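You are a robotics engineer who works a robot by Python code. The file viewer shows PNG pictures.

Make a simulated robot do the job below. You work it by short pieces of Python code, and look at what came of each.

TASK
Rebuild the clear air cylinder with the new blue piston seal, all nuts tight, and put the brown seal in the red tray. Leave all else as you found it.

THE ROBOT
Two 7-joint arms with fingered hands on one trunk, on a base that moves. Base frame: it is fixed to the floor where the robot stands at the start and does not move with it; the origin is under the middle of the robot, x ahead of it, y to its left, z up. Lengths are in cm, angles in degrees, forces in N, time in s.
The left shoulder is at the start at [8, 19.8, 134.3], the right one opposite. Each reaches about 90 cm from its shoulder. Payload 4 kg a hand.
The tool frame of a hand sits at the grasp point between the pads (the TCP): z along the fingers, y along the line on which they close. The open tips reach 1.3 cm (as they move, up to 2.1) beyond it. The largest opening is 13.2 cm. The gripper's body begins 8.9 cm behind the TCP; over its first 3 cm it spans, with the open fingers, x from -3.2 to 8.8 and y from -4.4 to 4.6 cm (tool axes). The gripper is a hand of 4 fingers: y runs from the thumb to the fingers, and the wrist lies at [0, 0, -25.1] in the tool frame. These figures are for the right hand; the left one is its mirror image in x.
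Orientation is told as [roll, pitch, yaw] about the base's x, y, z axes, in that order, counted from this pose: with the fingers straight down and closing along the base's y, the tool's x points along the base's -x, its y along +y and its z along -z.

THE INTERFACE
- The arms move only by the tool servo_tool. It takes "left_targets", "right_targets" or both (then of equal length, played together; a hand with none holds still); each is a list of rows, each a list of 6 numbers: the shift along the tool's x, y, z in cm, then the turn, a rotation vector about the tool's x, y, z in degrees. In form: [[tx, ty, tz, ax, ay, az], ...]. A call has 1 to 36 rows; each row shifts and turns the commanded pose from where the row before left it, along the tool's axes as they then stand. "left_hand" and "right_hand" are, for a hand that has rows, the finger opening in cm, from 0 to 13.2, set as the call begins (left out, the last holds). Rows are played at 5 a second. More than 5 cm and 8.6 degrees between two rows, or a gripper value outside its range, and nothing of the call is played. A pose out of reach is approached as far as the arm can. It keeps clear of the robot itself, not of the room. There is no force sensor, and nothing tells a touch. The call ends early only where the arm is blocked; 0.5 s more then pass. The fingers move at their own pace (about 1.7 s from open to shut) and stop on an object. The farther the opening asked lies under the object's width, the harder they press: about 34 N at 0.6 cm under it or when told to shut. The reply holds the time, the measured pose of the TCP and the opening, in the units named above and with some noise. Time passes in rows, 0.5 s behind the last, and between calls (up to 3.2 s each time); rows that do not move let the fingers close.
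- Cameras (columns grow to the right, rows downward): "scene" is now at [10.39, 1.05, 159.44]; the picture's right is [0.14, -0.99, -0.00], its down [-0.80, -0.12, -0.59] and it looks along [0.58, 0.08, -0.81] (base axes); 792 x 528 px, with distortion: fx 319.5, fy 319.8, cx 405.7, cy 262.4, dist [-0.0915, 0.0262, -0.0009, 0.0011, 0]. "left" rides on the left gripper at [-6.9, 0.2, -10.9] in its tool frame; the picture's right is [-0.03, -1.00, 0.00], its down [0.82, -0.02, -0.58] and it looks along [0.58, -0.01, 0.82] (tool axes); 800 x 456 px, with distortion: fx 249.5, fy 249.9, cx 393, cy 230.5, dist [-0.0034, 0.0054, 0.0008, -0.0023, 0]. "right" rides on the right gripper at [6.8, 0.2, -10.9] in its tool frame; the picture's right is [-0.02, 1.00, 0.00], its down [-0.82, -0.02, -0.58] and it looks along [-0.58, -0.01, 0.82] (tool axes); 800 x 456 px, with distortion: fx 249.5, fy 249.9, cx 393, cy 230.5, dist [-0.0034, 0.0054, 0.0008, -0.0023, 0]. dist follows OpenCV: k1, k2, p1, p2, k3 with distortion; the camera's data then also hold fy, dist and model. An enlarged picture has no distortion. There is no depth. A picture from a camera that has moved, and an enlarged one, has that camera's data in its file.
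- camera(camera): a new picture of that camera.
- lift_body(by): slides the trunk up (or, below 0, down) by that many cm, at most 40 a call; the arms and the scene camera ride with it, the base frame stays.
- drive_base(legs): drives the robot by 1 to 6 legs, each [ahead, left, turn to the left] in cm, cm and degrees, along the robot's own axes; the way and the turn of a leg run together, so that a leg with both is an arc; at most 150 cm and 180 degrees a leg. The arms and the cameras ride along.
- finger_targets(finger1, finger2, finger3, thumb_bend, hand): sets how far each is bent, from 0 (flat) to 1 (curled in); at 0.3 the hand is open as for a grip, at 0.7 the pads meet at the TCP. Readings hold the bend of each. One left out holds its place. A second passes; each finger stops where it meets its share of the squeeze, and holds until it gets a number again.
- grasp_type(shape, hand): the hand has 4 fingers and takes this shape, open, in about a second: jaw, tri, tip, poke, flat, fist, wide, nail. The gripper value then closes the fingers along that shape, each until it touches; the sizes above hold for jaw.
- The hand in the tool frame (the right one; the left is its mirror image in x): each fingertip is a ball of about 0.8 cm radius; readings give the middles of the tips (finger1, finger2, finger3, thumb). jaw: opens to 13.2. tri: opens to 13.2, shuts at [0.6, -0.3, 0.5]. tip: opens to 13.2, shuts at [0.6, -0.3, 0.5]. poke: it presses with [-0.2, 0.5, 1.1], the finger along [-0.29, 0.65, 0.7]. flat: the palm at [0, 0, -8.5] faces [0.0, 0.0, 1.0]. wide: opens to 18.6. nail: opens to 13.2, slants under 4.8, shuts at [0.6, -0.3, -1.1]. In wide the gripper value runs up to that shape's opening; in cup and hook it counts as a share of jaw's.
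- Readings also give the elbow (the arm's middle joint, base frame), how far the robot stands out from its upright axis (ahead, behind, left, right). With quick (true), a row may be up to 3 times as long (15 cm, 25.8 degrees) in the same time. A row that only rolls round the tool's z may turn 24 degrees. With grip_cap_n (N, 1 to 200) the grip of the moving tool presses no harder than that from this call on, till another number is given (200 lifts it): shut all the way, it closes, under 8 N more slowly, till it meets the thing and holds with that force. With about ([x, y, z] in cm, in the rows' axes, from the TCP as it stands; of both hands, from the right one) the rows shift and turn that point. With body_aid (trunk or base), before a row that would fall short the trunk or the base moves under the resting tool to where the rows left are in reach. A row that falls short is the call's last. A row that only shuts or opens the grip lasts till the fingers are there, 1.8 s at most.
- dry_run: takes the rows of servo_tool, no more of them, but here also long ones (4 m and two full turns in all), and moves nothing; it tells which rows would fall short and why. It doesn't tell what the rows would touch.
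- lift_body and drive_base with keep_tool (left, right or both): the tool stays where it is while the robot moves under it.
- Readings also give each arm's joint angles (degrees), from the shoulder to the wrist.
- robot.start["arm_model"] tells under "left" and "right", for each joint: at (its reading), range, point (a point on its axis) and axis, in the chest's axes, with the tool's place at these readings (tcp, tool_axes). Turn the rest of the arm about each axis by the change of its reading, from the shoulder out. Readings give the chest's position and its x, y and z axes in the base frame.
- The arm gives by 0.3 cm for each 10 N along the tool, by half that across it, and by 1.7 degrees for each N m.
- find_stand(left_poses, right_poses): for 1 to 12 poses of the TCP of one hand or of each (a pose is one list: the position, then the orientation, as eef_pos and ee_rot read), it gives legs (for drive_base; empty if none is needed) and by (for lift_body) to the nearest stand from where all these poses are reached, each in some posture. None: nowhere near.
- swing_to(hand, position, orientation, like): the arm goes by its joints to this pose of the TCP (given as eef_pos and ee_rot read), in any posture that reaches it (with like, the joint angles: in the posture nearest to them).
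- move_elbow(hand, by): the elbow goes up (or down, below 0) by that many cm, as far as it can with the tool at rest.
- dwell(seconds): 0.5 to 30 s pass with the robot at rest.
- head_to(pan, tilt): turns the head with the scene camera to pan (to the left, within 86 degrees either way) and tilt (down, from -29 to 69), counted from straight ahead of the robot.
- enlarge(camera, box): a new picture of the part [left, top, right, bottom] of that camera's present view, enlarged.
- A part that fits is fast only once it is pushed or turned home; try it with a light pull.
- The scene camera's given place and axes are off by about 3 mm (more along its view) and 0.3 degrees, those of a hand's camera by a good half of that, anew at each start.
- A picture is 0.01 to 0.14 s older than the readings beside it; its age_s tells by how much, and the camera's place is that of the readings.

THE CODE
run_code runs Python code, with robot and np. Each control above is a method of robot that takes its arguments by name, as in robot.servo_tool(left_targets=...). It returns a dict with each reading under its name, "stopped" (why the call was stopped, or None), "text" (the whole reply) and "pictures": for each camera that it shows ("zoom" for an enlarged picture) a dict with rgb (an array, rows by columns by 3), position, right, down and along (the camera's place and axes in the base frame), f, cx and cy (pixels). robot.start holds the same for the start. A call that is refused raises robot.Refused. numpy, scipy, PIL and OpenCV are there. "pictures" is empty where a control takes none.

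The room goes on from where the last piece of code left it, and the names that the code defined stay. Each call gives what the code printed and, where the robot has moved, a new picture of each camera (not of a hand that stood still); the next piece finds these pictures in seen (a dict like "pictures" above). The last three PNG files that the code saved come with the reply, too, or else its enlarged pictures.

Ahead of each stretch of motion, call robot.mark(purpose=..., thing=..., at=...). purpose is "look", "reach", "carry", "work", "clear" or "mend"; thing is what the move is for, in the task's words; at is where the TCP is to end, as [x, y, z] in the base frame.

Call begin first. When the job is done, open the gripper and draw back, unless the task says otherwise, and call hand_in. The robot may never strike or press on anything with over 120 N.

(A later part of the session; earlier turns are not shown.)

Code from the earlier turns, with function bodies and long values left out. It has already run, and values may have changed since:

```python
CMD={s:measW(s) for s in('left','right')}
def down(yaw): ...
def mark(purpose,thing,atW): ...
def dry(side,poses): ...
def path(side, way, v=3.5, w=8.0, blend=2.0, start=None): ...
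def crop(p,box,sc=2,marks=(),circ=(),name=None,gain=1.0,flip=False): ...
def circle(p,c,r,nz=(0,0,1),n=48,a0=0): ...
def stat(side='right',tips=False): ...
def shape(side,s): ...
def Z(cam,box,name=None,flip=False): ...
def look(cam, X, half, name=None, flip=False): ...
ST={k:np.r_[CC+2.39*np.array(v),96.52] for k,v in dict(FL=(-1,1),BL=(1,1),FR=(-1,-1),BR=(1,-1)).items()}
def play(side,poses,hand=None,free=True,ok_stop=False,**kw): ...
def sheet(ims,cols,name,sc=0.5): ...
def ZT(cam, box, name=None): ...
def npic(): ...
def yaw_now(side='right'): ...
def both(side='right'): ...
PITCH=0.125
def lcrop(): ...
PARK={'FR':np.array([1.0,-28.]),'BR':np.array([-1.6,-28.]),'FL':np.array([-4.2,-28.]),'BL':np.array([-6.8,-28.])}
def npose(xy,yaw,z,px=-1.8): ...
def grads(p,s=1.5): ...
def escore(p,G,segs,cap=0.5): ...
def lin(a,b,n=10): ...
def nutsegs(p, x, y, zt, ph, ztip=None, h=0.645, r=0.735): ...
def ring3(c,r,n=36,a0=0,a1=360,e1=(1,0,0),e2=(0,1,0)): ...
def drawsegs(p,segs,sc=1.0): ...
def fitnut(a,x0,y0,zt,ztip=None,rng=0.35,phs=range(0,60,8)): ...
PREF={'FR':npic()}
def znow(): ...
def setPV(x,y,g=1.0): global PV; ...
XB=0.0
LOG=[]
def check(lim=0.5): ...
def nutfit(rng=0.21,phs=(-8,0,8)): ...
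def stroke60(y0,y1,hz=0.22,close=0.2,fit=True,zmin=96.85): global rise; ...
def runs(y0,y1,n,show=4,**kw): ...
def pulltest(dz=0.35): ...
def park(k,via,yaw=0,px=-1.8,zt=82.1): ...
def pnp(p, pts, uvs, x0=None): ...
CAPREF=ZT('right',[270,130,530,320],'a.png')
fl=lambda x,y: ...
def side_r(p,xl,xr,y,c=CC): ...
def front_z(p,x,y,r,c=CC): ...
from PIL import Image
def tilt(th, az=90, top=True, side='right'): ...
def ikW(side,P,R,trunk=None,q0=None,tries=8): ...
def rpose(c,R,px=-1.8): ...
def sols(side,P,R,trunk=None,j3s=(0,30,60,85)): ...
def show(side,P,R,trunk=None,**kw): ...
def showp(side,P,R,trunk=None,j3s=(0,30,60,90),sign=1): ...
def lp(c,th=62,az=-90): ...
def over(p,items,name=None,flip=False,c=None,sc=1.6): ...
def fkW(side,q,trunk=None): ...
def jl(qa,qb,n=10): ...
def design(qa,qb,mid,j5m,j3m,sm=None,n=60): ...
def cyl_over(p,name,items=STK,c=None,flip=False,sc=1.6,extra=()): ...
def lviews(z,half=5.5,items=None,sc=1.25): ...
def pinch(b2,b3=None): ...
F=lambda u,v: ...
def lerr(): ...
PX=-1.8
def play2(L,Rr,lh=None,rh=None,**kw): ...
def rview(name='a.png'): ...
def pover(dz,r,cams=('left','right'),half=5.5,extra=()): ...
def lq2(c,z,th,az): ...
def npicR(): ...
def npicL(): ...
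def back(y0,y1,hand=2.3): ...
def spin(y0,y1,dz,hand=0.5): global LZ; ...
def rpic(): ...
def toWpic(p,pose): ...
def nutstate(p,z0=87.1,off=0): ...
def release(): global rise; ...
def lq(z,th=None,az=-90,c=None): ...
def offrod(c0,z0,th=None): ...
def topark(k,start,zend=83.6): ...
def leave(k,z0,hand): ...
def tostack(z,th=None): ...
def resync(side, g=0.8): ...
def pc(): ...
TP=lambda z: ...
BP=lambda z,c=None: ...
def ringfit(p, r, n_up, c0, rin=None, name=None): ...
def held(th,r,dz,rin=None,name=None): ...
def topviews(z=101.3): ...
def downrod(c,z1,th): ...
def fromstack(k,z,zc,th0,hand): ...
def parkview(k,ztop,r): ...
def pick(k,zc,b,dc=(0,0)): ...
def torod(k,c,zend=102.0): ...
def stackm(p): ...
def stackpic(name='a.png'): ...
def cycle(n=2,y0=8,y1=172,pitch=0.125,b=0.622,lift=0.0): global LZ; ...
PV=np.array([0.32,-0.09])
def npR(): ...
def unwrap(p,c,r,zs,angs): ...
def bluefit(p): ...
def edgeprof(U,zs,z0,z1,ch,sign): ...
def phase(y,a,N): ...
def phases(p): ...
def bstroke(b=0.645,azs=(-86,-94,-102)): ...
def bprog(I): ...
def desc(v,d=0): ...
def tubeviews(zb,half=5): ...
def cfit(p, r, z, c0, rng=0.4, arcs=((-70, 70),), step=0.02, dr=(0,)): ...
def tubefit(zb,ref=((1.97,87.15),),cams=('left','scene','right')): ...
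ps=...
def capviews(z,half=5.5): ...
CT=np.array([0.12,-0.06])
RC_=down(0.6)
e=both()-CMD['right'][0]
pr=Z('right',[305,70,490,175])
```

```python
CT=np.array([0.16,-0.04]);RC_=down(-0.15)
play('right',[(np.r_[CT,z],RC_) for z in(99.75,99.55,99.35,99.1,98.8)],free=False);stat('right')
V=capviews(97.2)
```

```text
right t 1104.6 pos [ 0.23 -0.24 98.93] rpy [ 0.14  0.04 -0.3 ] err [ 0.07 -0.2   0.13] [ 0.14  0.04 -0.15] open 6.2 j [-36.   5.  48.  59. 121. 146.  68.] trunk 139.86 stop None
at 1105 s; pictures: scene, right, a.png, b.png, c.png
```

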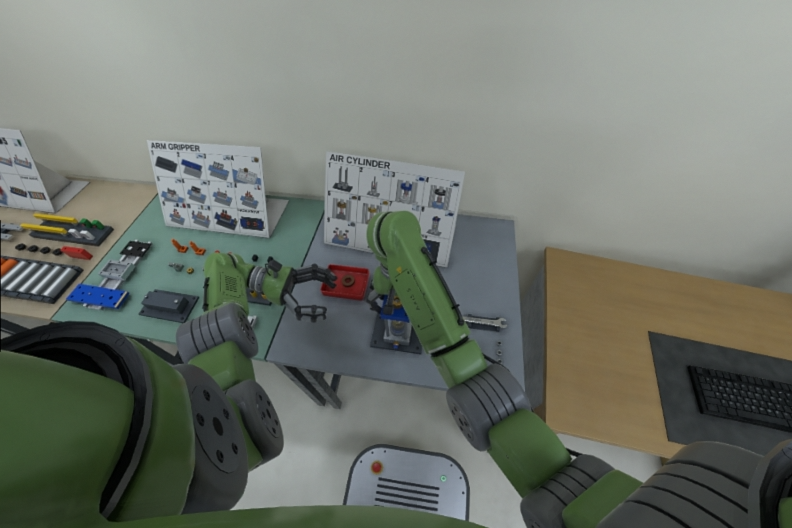

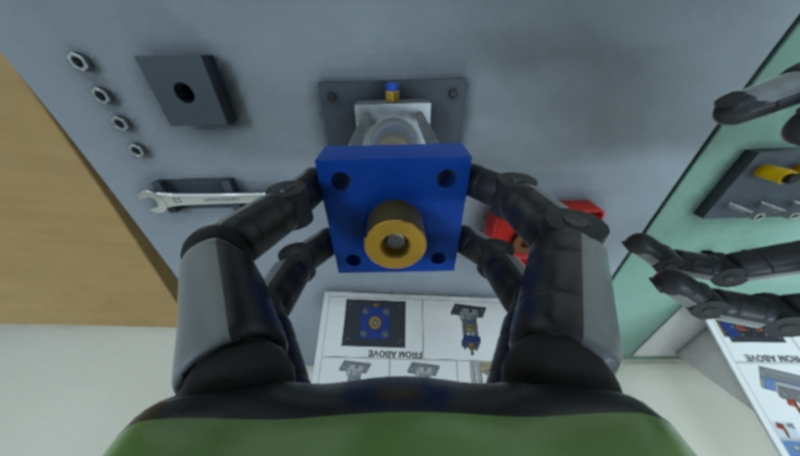

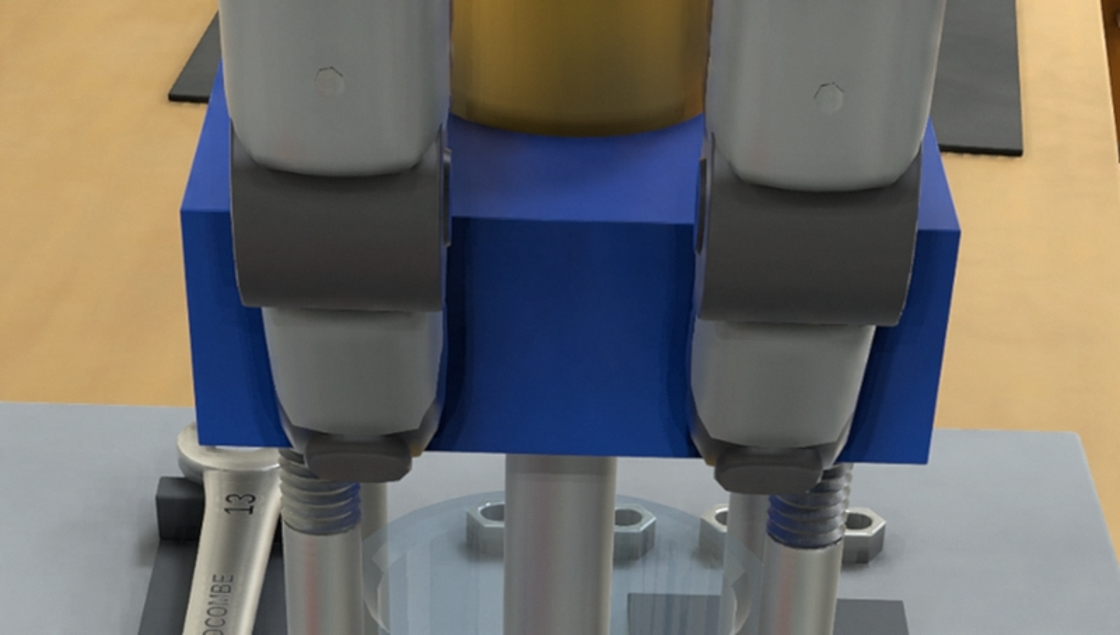

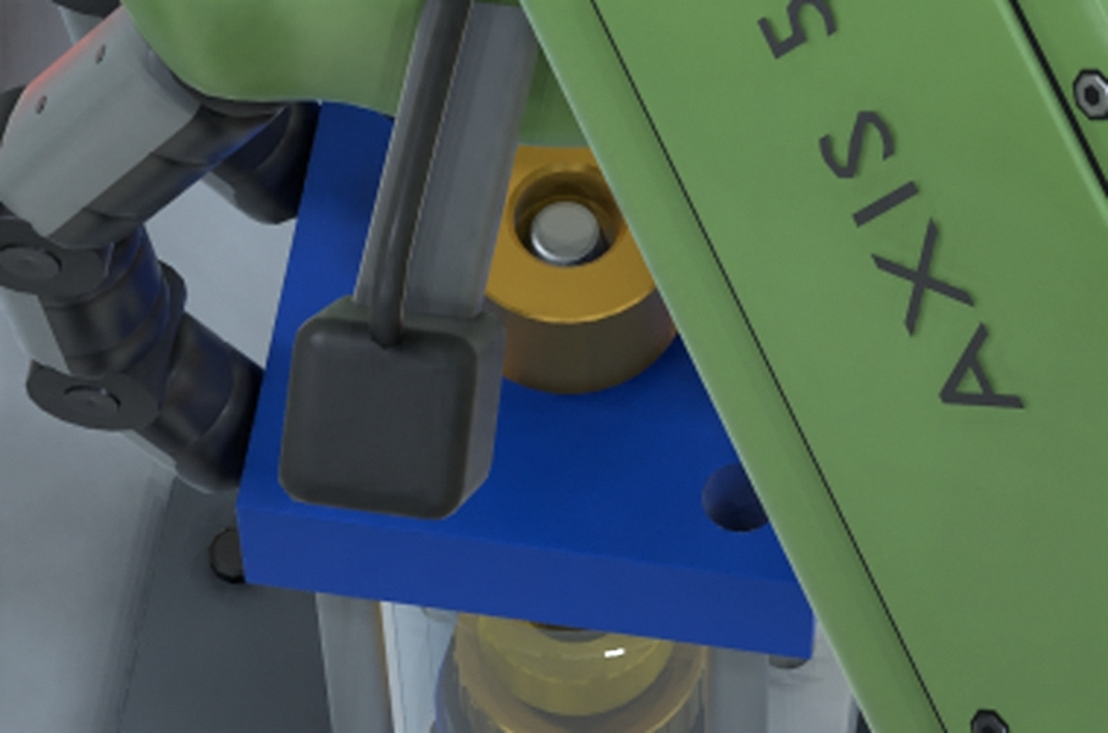

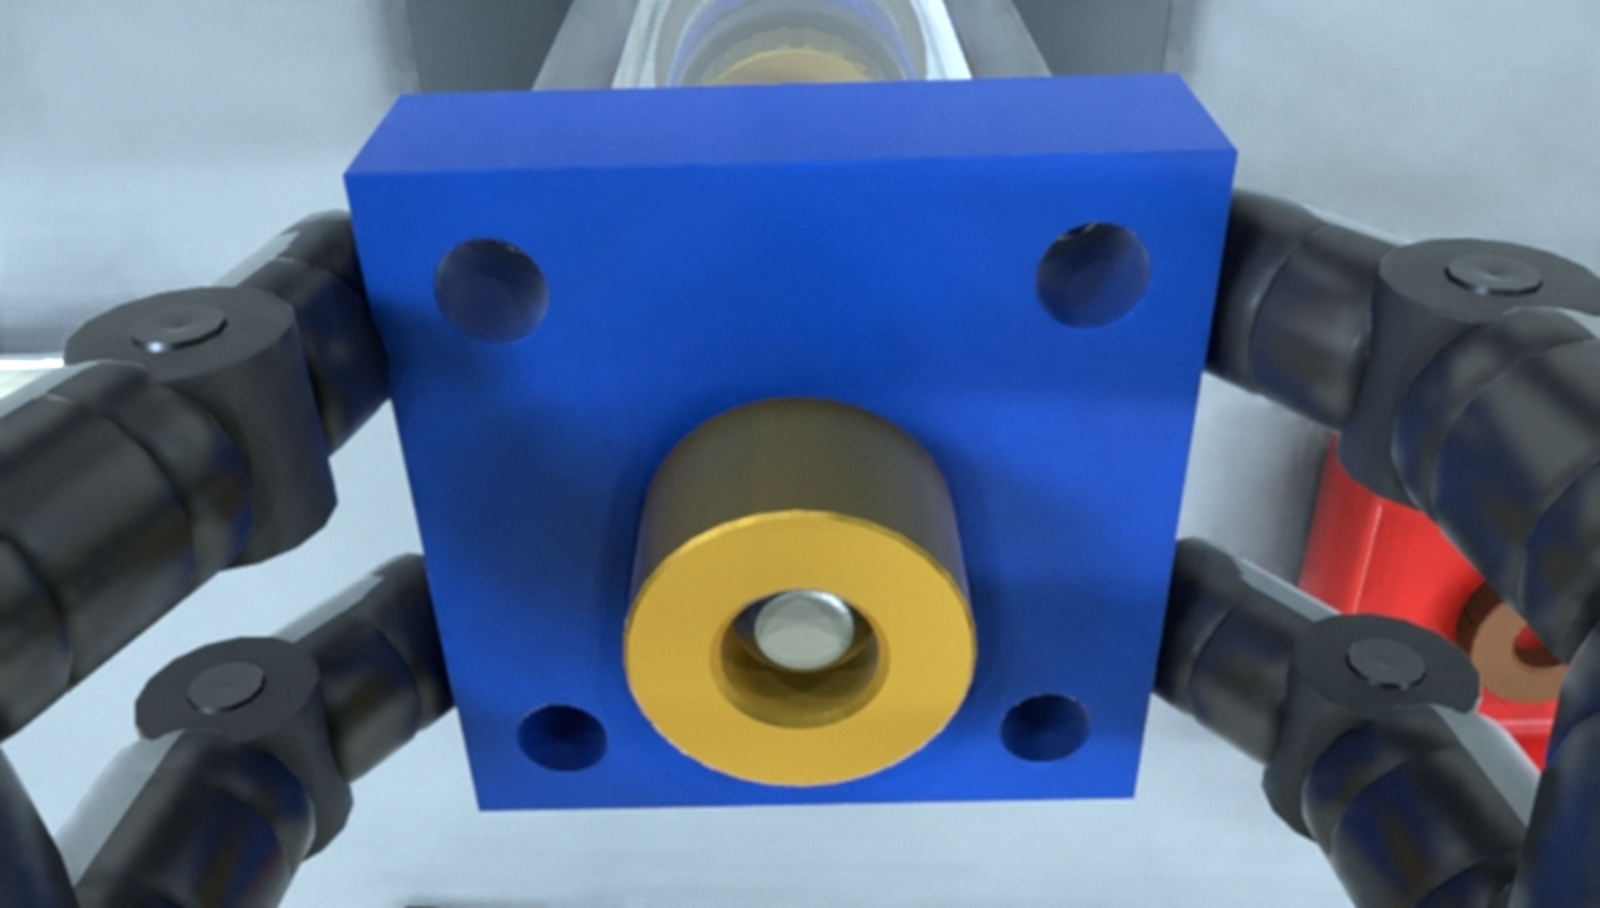

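```python
CT=np.array([0.14,-0.08])
play('right',[(np.r_[CT,z],RC_) for z in(98.3,97.7,97.1,96.7,96.4,96.1,95.8)],free=False);stat('right',True)
p=ZT('right',[232,130,567,320]);sheet([CAPREF['rgb'],p['rgb']],1,'c.png',1.0)
pl=look('left',np.r_[CT,95.5],6);crop(pl,(0,0,800,pl['rgb'].shape[0]),1.4,name='a.png',gain=1.2)
```

```text
right t 1106.4 pos [ 0.13 -0.08 96.1 ] rpy [ 0.08 -0.01 -0.33] err [-0.01  0.    0.3 ] [ 0.08 -0.01 -0.18] open 6.2 j [-36.   6.  42.  61. 126. 140.  73.] trunk 139.85 stop None
  tips [[1.84, 3.95, 0.46], [-1.86, 3.9, 0.53], [-1.77, -3.83, 0.5], [1.79, -3.85, 0.5]] [0.51, 0.51, 0.51, 0.51]
at 1106 s; pictures: scene, right, c.png, a.png
```

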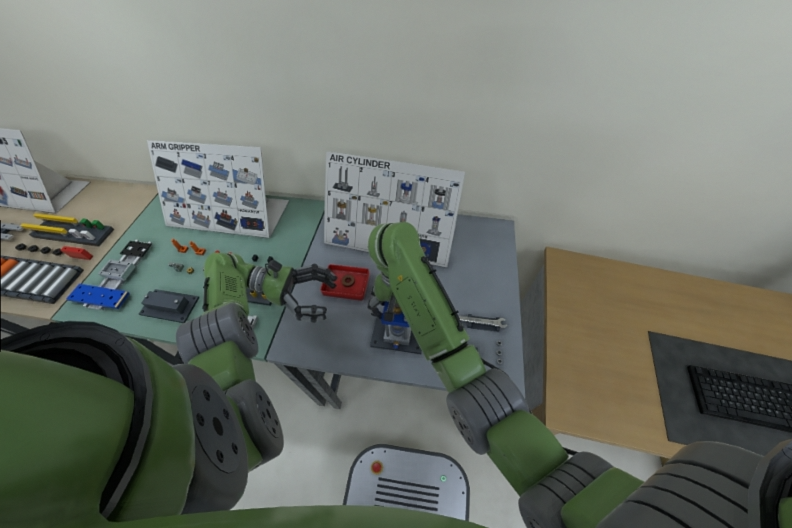

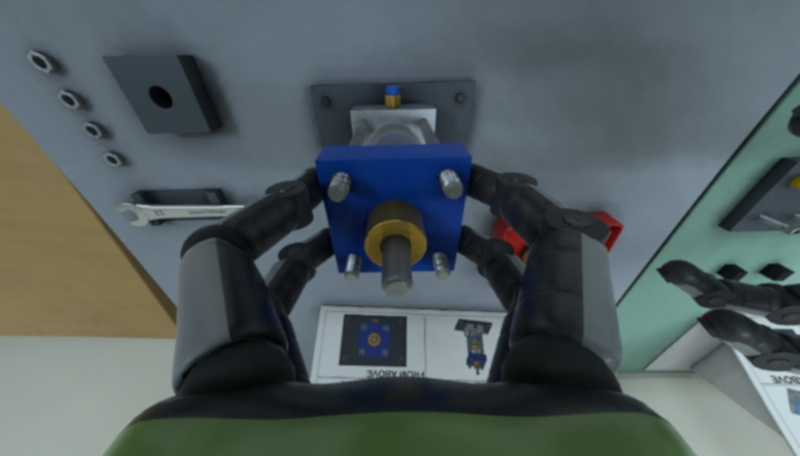

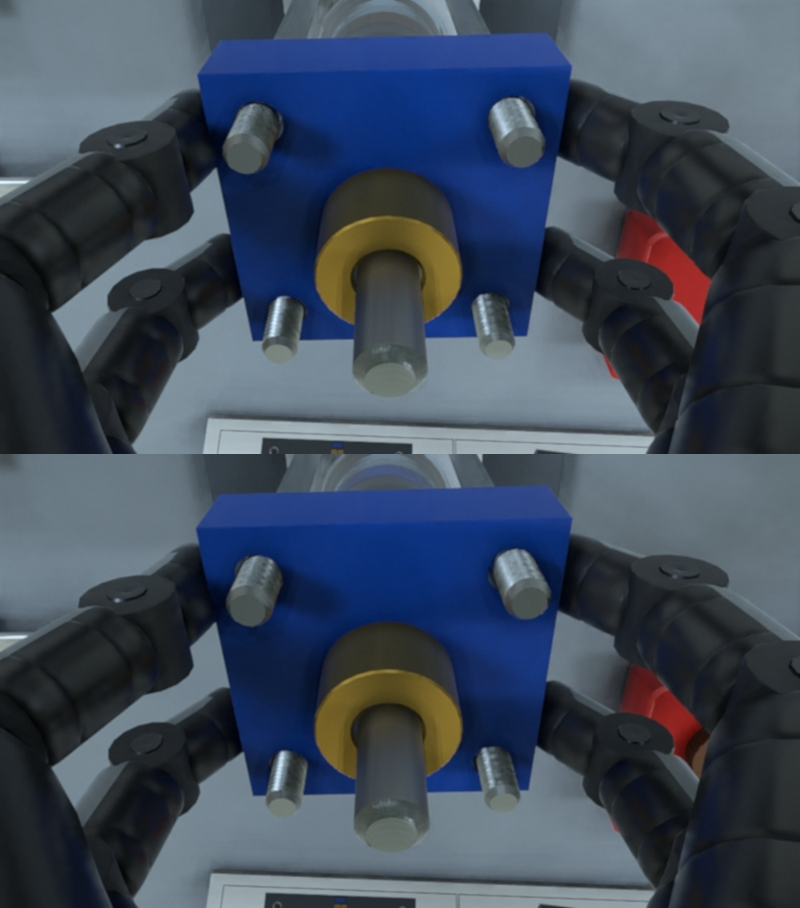

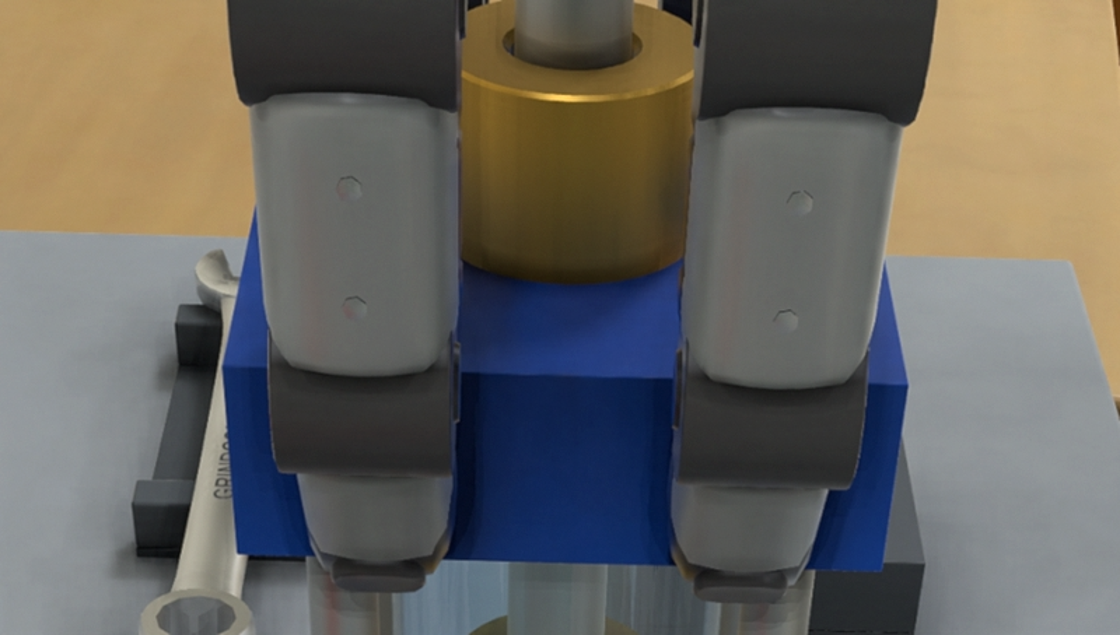

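```python
print(XB,PITCH,PX,len(LOG))
sheet([PREF[k]['rgb'] for k in ('BL','FL','BR','FR')],2,'a.png',0.8)
```

```text
0.0 0.125 -1.8 72
at 1106 s; pictures: a.png
```

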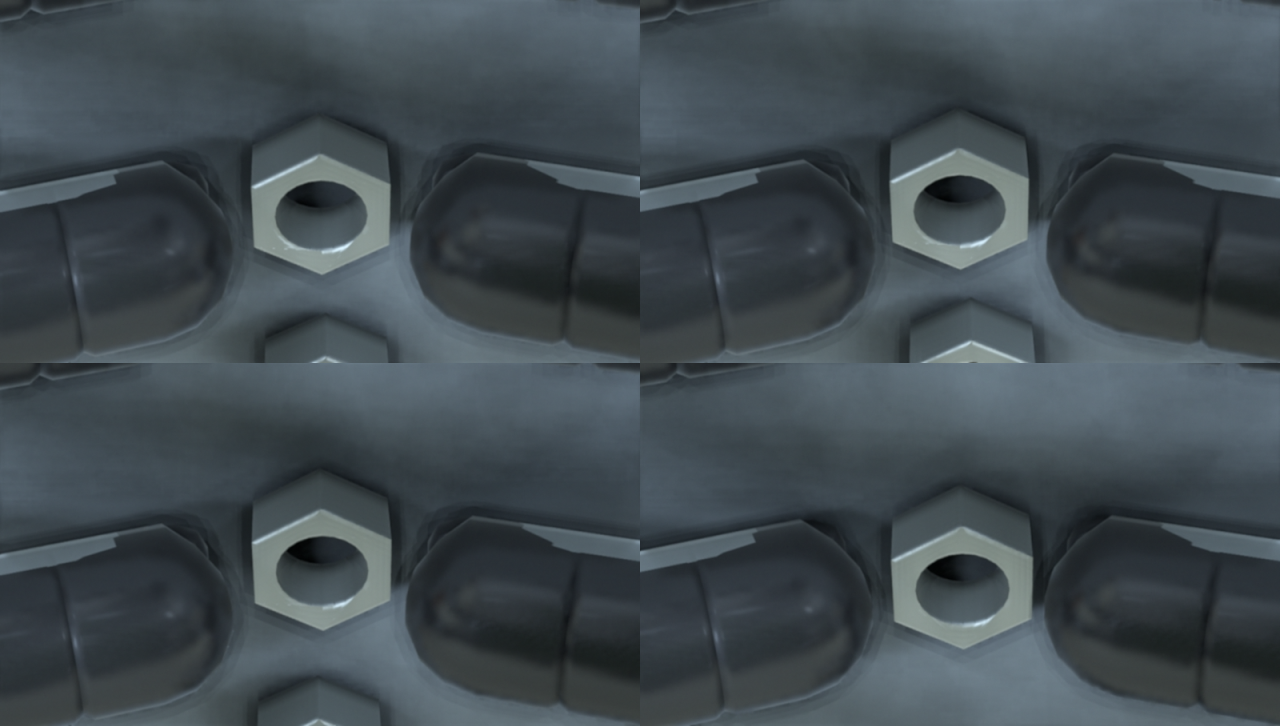

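```python
mark('clear','blue end cap',np.r_[CT,102.6])
play('right',[(np.r_[CT,96.1],RC_)]*3,hand=8.2,free=False)
play('right',path('right',[(np.r_[CT,100.5],RC_),(np.array([-1,-3.2,103.0]),down(0))],v=2.4,blend=1.3))
mark('reach','nut',npose(PARK['BL'],0,82.1)[0])
shape('right','nail')
ps=path('right',[(np.array([-3.5,-11,101]),down(0)),npose(PARK['BL']+[0,1],0,89),npose(PARK['BL'],0,86),npose(PARK['BL'],0,83.2)],v=2.4,blend=2)
dry('right',ps);play('right',ps,hand=1.8);stat('right',True)
a=npic();Image.fromarray(a['rgb']).save('a.png')
look('scene',np.array([29,0,95.]),22,'b.png')
```

```text
every row is in reach
right t 1113.5 pos [ -8.61 -28.18  83.27] rpy [ 0.15  0.02 -0.32] err [-0.01 -0.14  0.05] [ 0.11  0.02 -0.24] open 1.75 j [  0. -29.  38.  86. 141. 117.  50.] trunk 139.86 stop None
  tips [[1.88, 1.74, -1.14], [-1.76, 1.76, -1.04], [-1.78, -1.7, -1.09], [1.75, -1.77, -1.0]] [0.7, 0.7, 0.7, 0.54]
at 1114 s; pictures: scene, right, a.png, b.png
```

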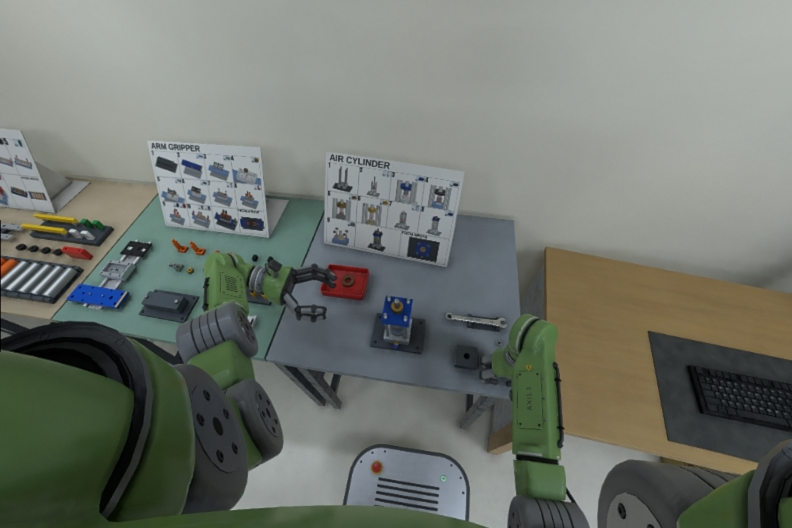

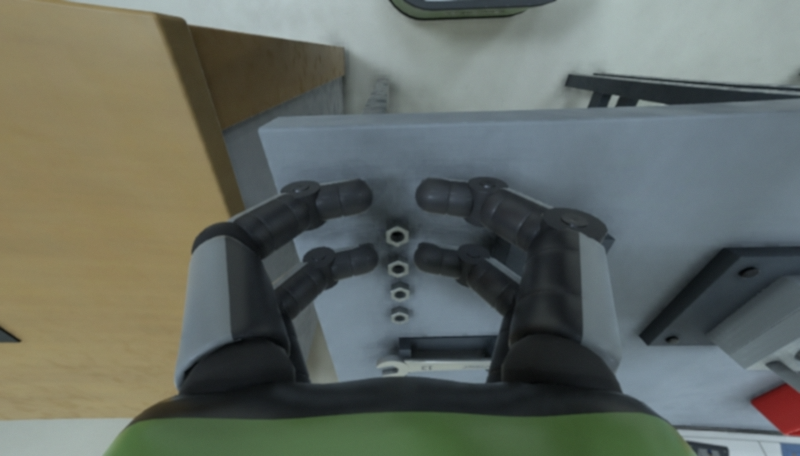

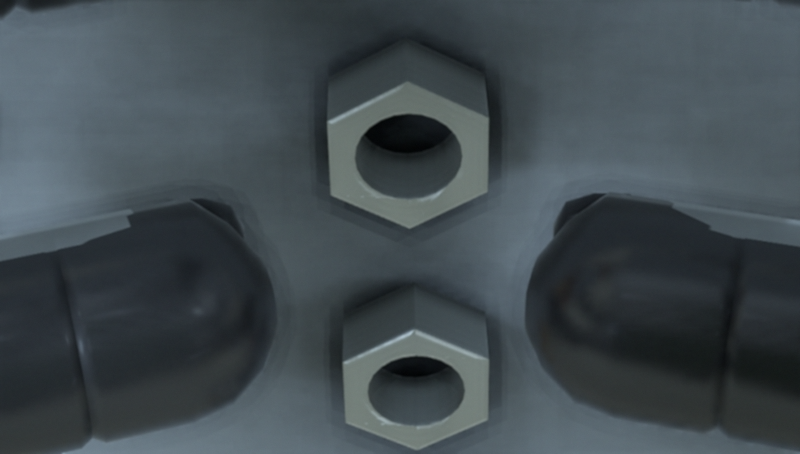

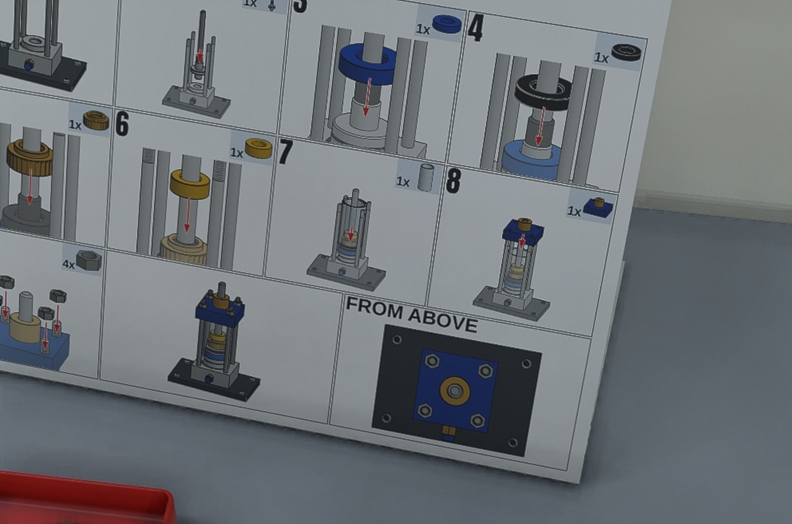

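```python
ZTAB=81.8
def nutpick(k,zp=82.08):
    global PV
    a=npic();o,im=fitnut(a,PX,0,znow()-ZTAB-0.645,None,rng=0.35,phs=(-8,0,8));print('on table',np.round(o,2))
    assert o[0]>0.3
    P,R=CMD['right'];xy=(P+R@np.array([o[1],o[2],0]))[:2];yaw=yaw_now()-o[3];dz=both()[2]-P[2]
    play('right',[npose(xy,yaw,z-dz*0.5) for z in(82.6,82.2,zp)],free=False);a1=npic();print('down',(both()-CMD['right'][0]).round(2))
    return xy,yaw,im,a1
xy,yw,im,a1=nutpick('BL')
o,im1=fitnut(a1,PX,0,znow()-ZTAB-0.645,None,rng=0.28,phs=(-8,0,8));print(np.round(o,2))
sheet([im,im1,PREF['BL']['rgb']],2,'a.png',0.8)
```

```text
on table [ 0.83 -1.79  0.1  -0.21]
down [-0.05  0.01 -0.04]
[ 0.8  -1.76 -0.04  0.45]
at 1114 s; pictures: scene, right, a.png
```

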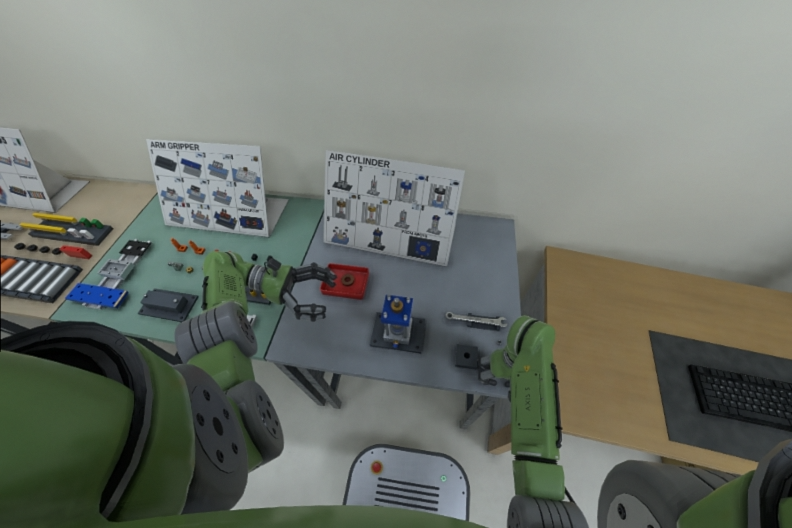

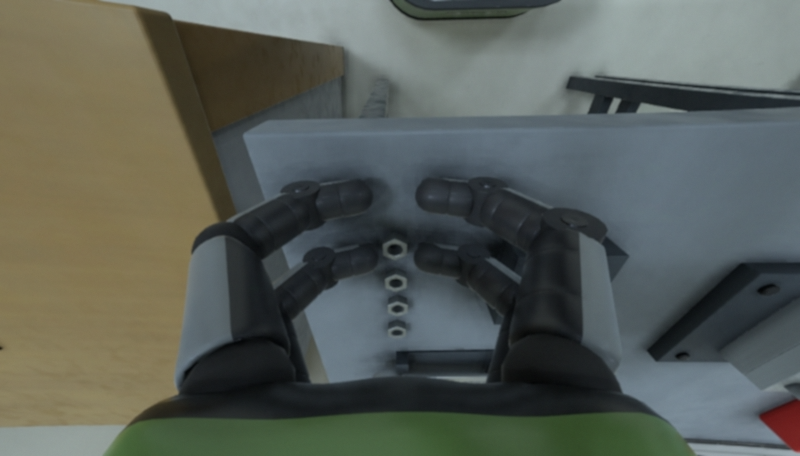

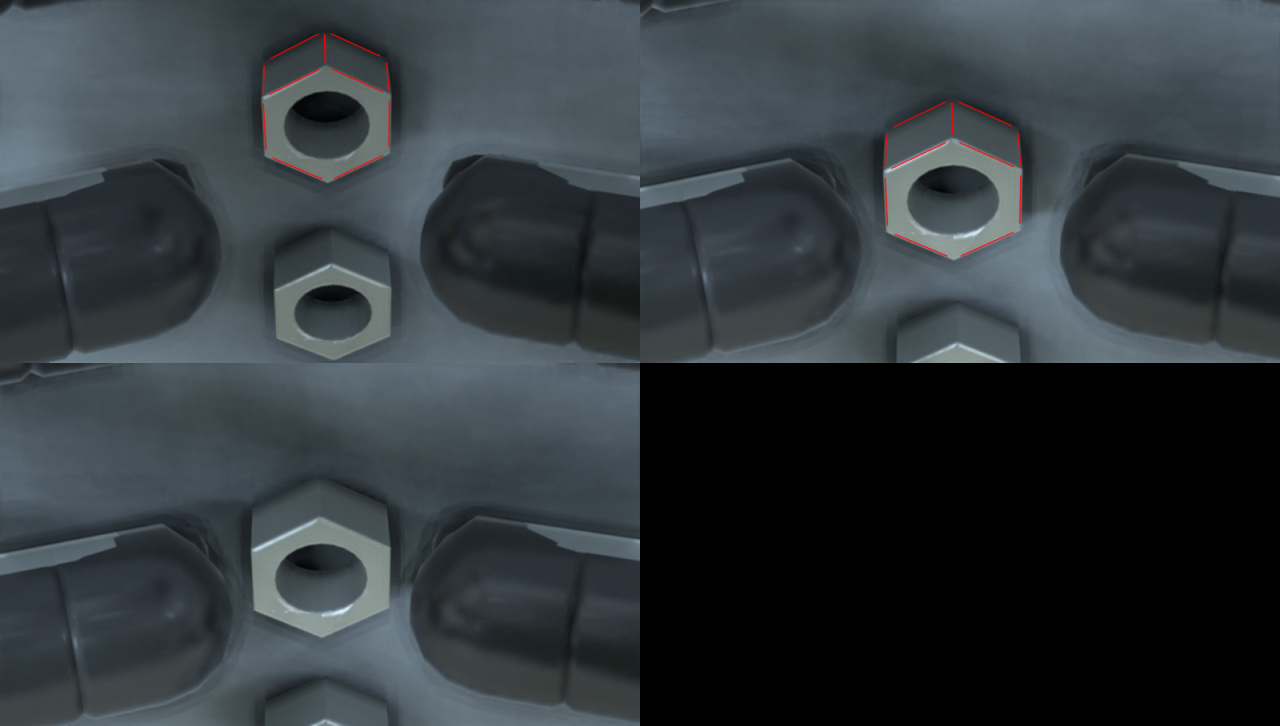

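```python
P,R=CMD['right'];Pd=P+[0,-0.03,-0.13]
play('right',[(Pd,R)]*4,hand=0.2,free=False,grip_cap_n=200);a1=npic();stat('right',True)
mark('carry','nut',npose(ST['FL'],-15,97.2)[0])
play('right',[(Pd+[0,0,d],R) for d in(0.5,1.3)],free=False);a2=npic();stat('right',True)
def heldfit(a,zt=-0.42):
    best=None
    o,im=fitnut(a,PX,0,zt,None,rng=0.28,phs=(-8,0,8));return o,im
o,im=heldfit(a2);print(np.round(o,2))
sheet([a1['rgb'],im],2,'a.png',0.9)
```

```text
right t 1115.7 pos [ -8.6  -28.21  81.89] rpy [0.14 0.01 0.18] err [ 0.02 -0.23 -0.02] [0.14 0.02 0.05] open 0.08 j [  0. -27.  36.  86. 142. 116.  51.] trunk 139.34 stop None
  tips [[1.75, 0.56, -0.98], [-1.81, 1.26, -1.06], [-1.8, -1.25, -1.11], [1.77, -0.65, -0.98]] [0.75, 0.72, 0.73, 0.84]
right t 1116.6 pos [ -8.58 -28.04  83.27] rpy [0.08 0.01 0.29] err [ 0.04 -0.06  0.07] [0.08 0.01 0.15] open 0.08 j [  0. -28.  37.  88. 140. 119.  49.] trunk 139.34 stop None
  tips [[1.77, 0.39, -1.05], [-1.74, 1.13, -1.12], [-1.8, -1.1, -1.05], [1.82, -0.64, -1.15]] [0.76, 0.72, 0.73, 0.86]
[ 0.58 -1.86  0.07 -0.19]
at 1117 s; pictures: scene, right, a.png
```

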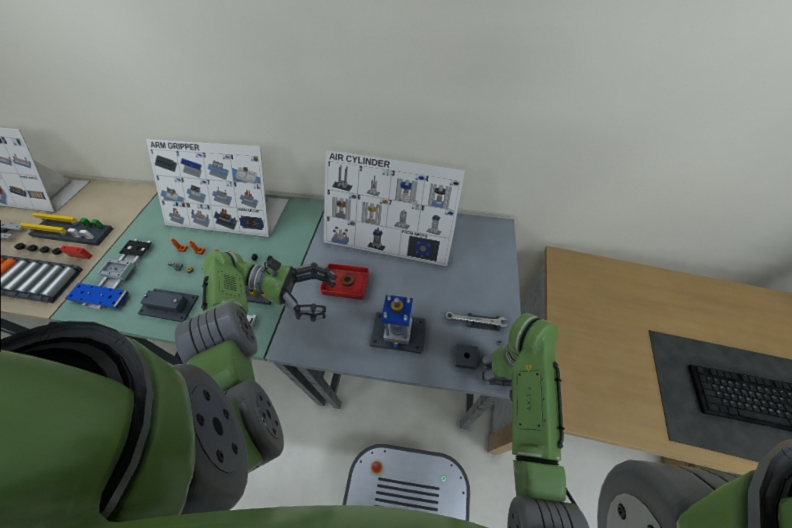

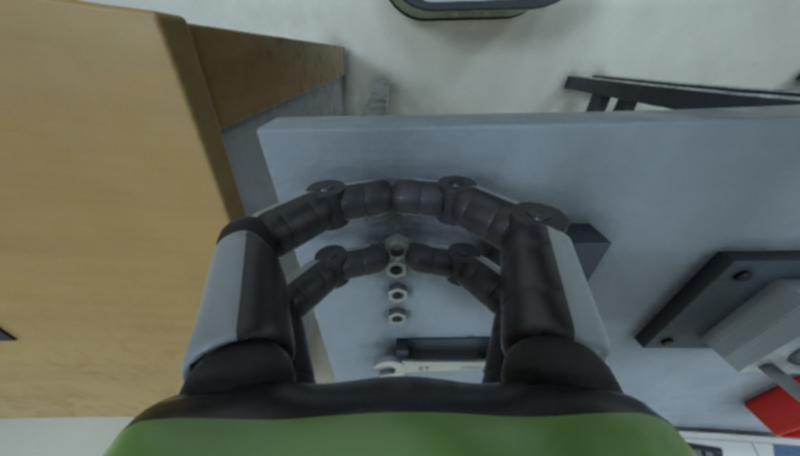

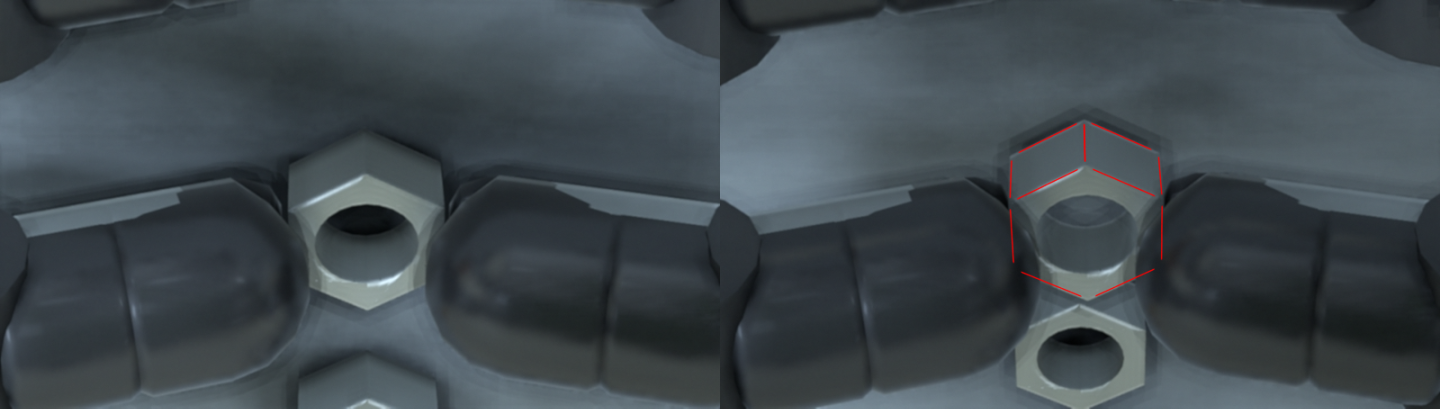

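```python
OFS=np.array([0.09,0.14])
def hp(xy,yaw,z,h):   # hand pose that puts the held nut (tool xy h) at xy
    R=down(yaw);return np.r_[xy[:2],z]-R@np.array([h[0],h[1],0]),R
HN=np.array([-1.82,0.07]);SK=ST['FL'][:2]+OFS
ps=path('right',[npose([-6.8,-27.5],0,87),npose([-7,-16,],-5,97),npose([-6,-2],-12,101),hp(SK,-15,100.6,HN),hp(SK,-15,98.55,HN)],v=3.2,w=8,blend=1.8)
dry('right',ps);play('right',ps);stat('right',True)
def studviews(k,z=98.0):
    X=np.r_[ST[k][:2],z];pl=look('left',X,2.4);psn=look('scene',X,3.2);pr=ZT('right',[355,200,435,275])
    crop(pl,(0,0,800,pl['rgb'].shape[0]),1.3,name='a.png',gain=1.2);crop(psn,(0,0,psn['rgb'].shape[1],psn['rgb'].shape[0]),1.0,name='b.png',gain=1.4)
    z_=znow();crop(pr,(0,0,pr['rgb'].shape[1],pr['rgb'].shape[0]),2,name='c.png',gain=1.3,circ=[circle(pr,(HN[0],HN[1],z_-97.81),0.275),circle(pr,(HN[0],HN[1],z_-96.52),0.47)]);return pl,psn,pr
V=studviews('FL')
```

```text
every row is in reach
right t 1120.1 pos [-4.17  2.66 98.61] rpy [  0.06   0.04 -14.76] err [-0.1  -0.01  0.04] [0.05 0.02 0.18] open 0.02 j [-42.   6.  40.  71. 112. 157.  79.] trunk 139.48 stop None
  tips [[1.71, 0.39, -1.19], [-1.74, 1.13, -1.12], [-1.8, -1.1, -1.05], [1.9, -0.52, -1.18]] [0.77, 0.73, 0.73, 0.86]
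at 1120 s; pictures: scene, right, a.png, b.png, c.png
```

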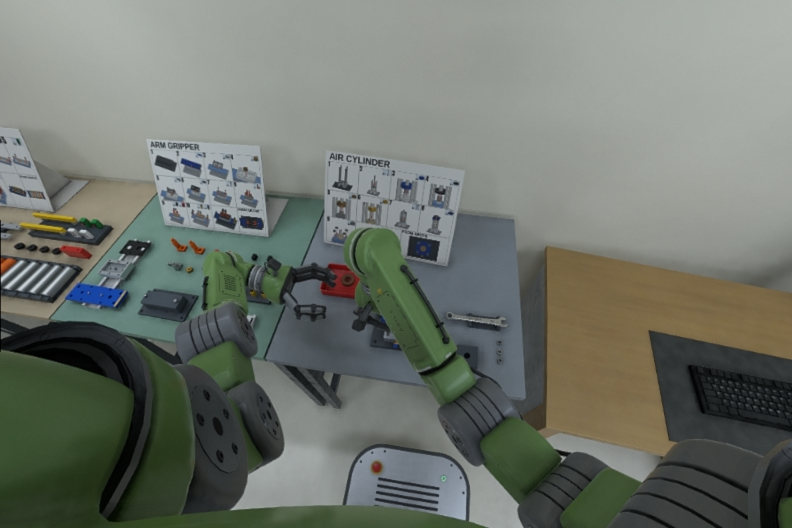

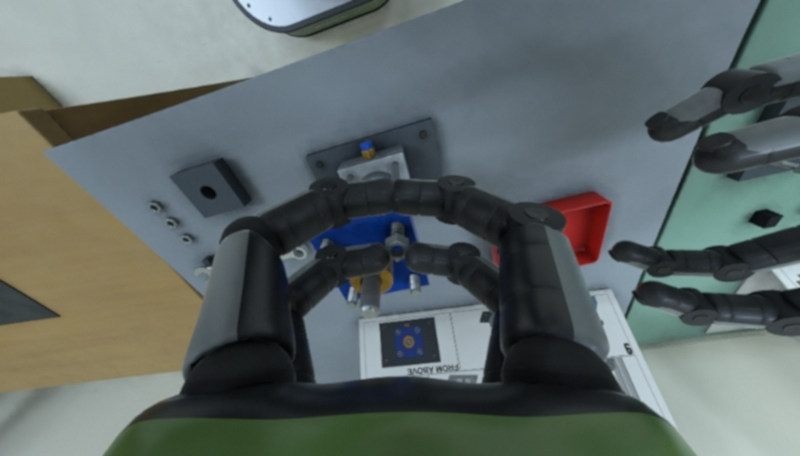

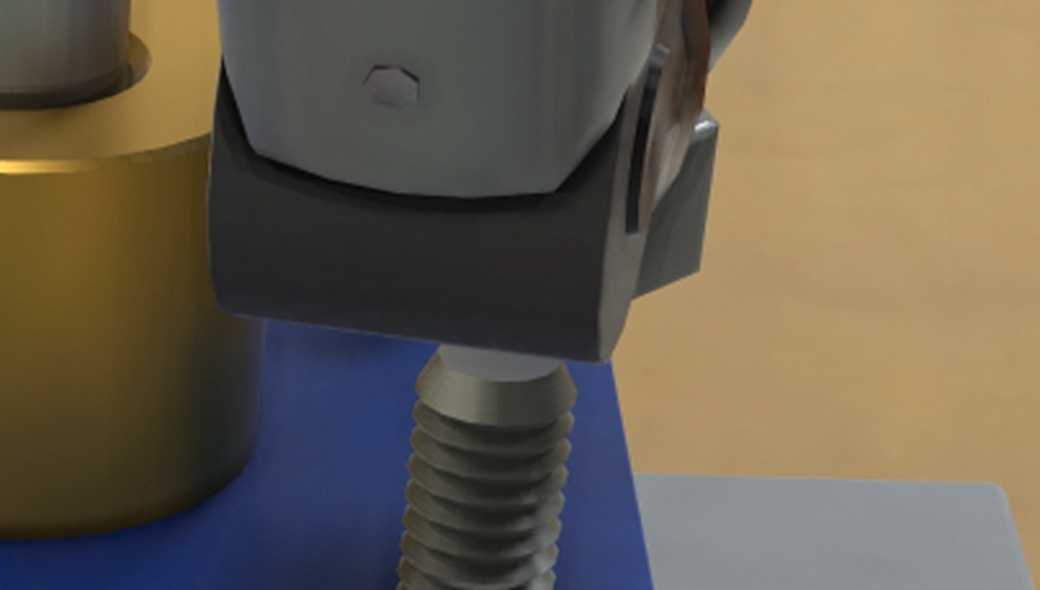

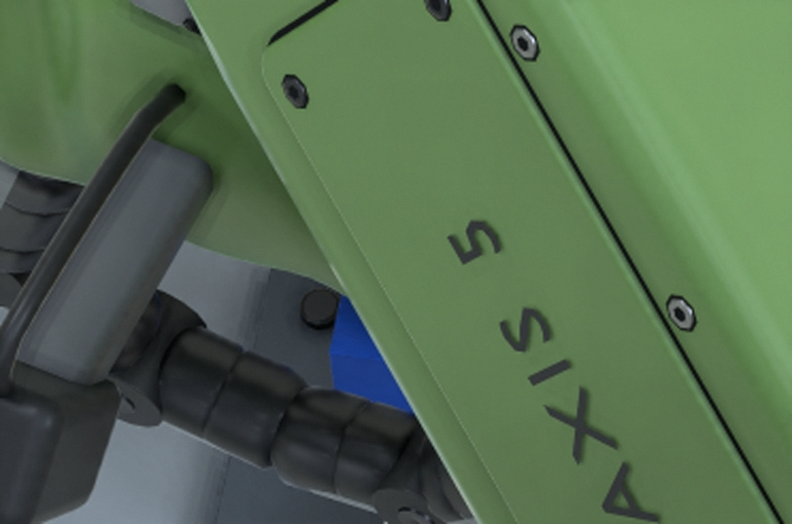

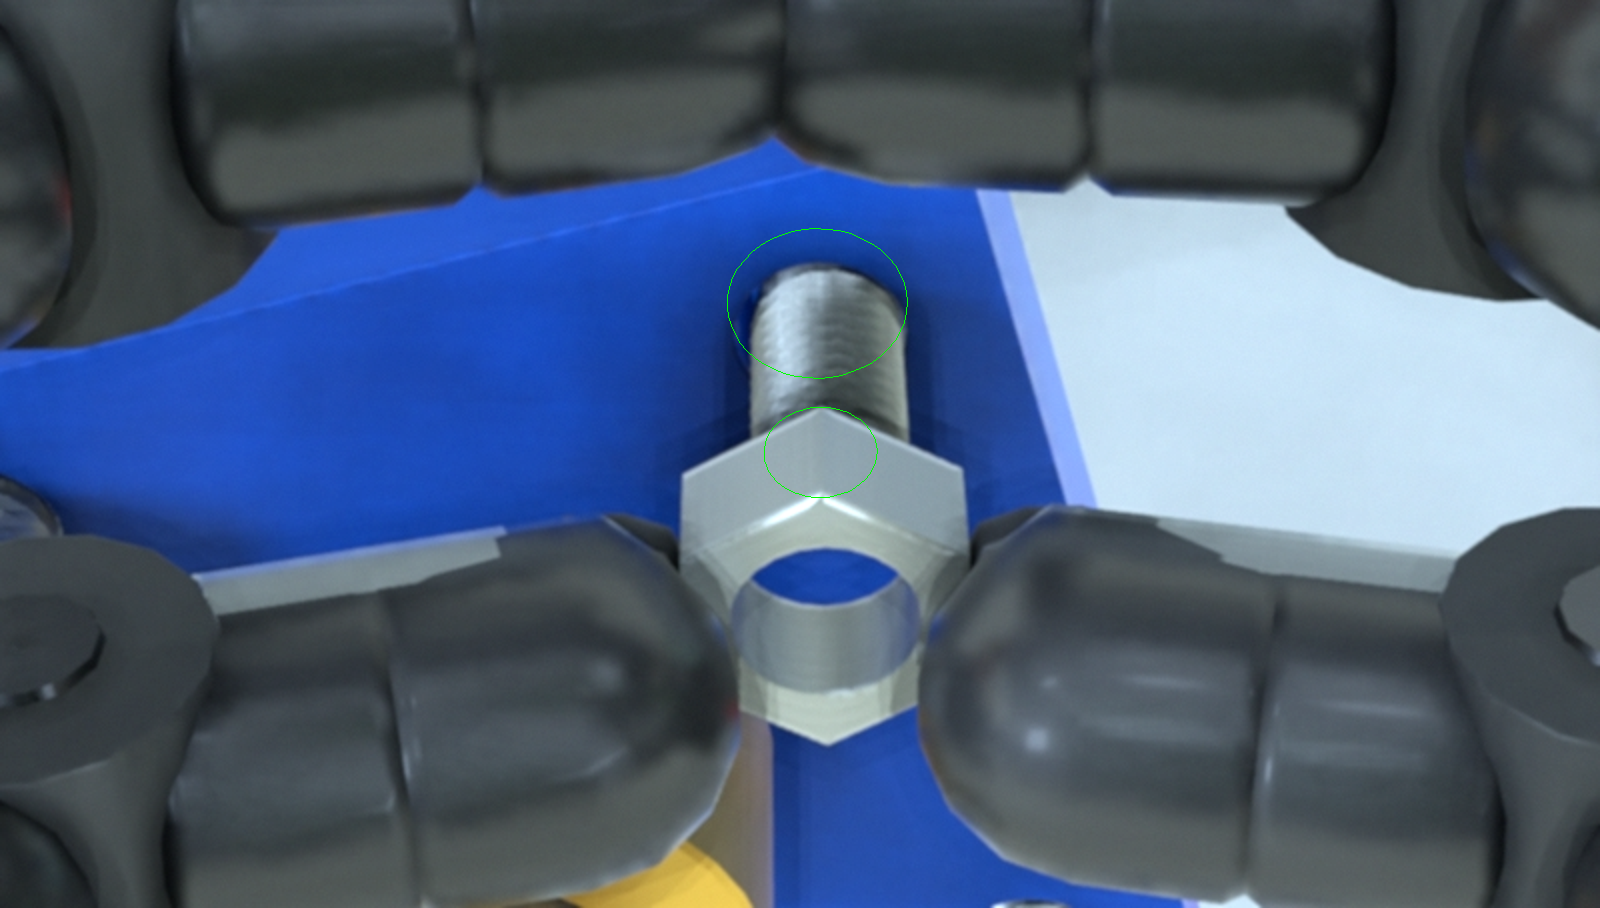

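```python
SK=SK+np.array([0.205,-0.01])
play('right',[hp(SK,-15,z,HN) for z in(98.4,98.2,98.0,97.8,97.6)],free=False);stat('right',True)
V=studviews('FL',97.6)
```

```text
right t 1121.4 pos [-3.92  2.56 97.62] rpy [  0.     0.04 -15.18] err [-0.09 -0.1   0.02] [ 0.01  0.04 -0.18] open 0.02 j [-42.   6.  37.  71. 116. 152.  84.] trunk 139.8 stop None
  tips [[1.71, 0.39, -1.19], [-1.74, 1.13, -1.12], [-1.8, -1.1, -1.05], [1.9, -0.52, -1.18]] [0.77, 0.73, 0.73, 0.86]
at 1121 s; pictures: scene, right, a.png, b.png, c.png
```

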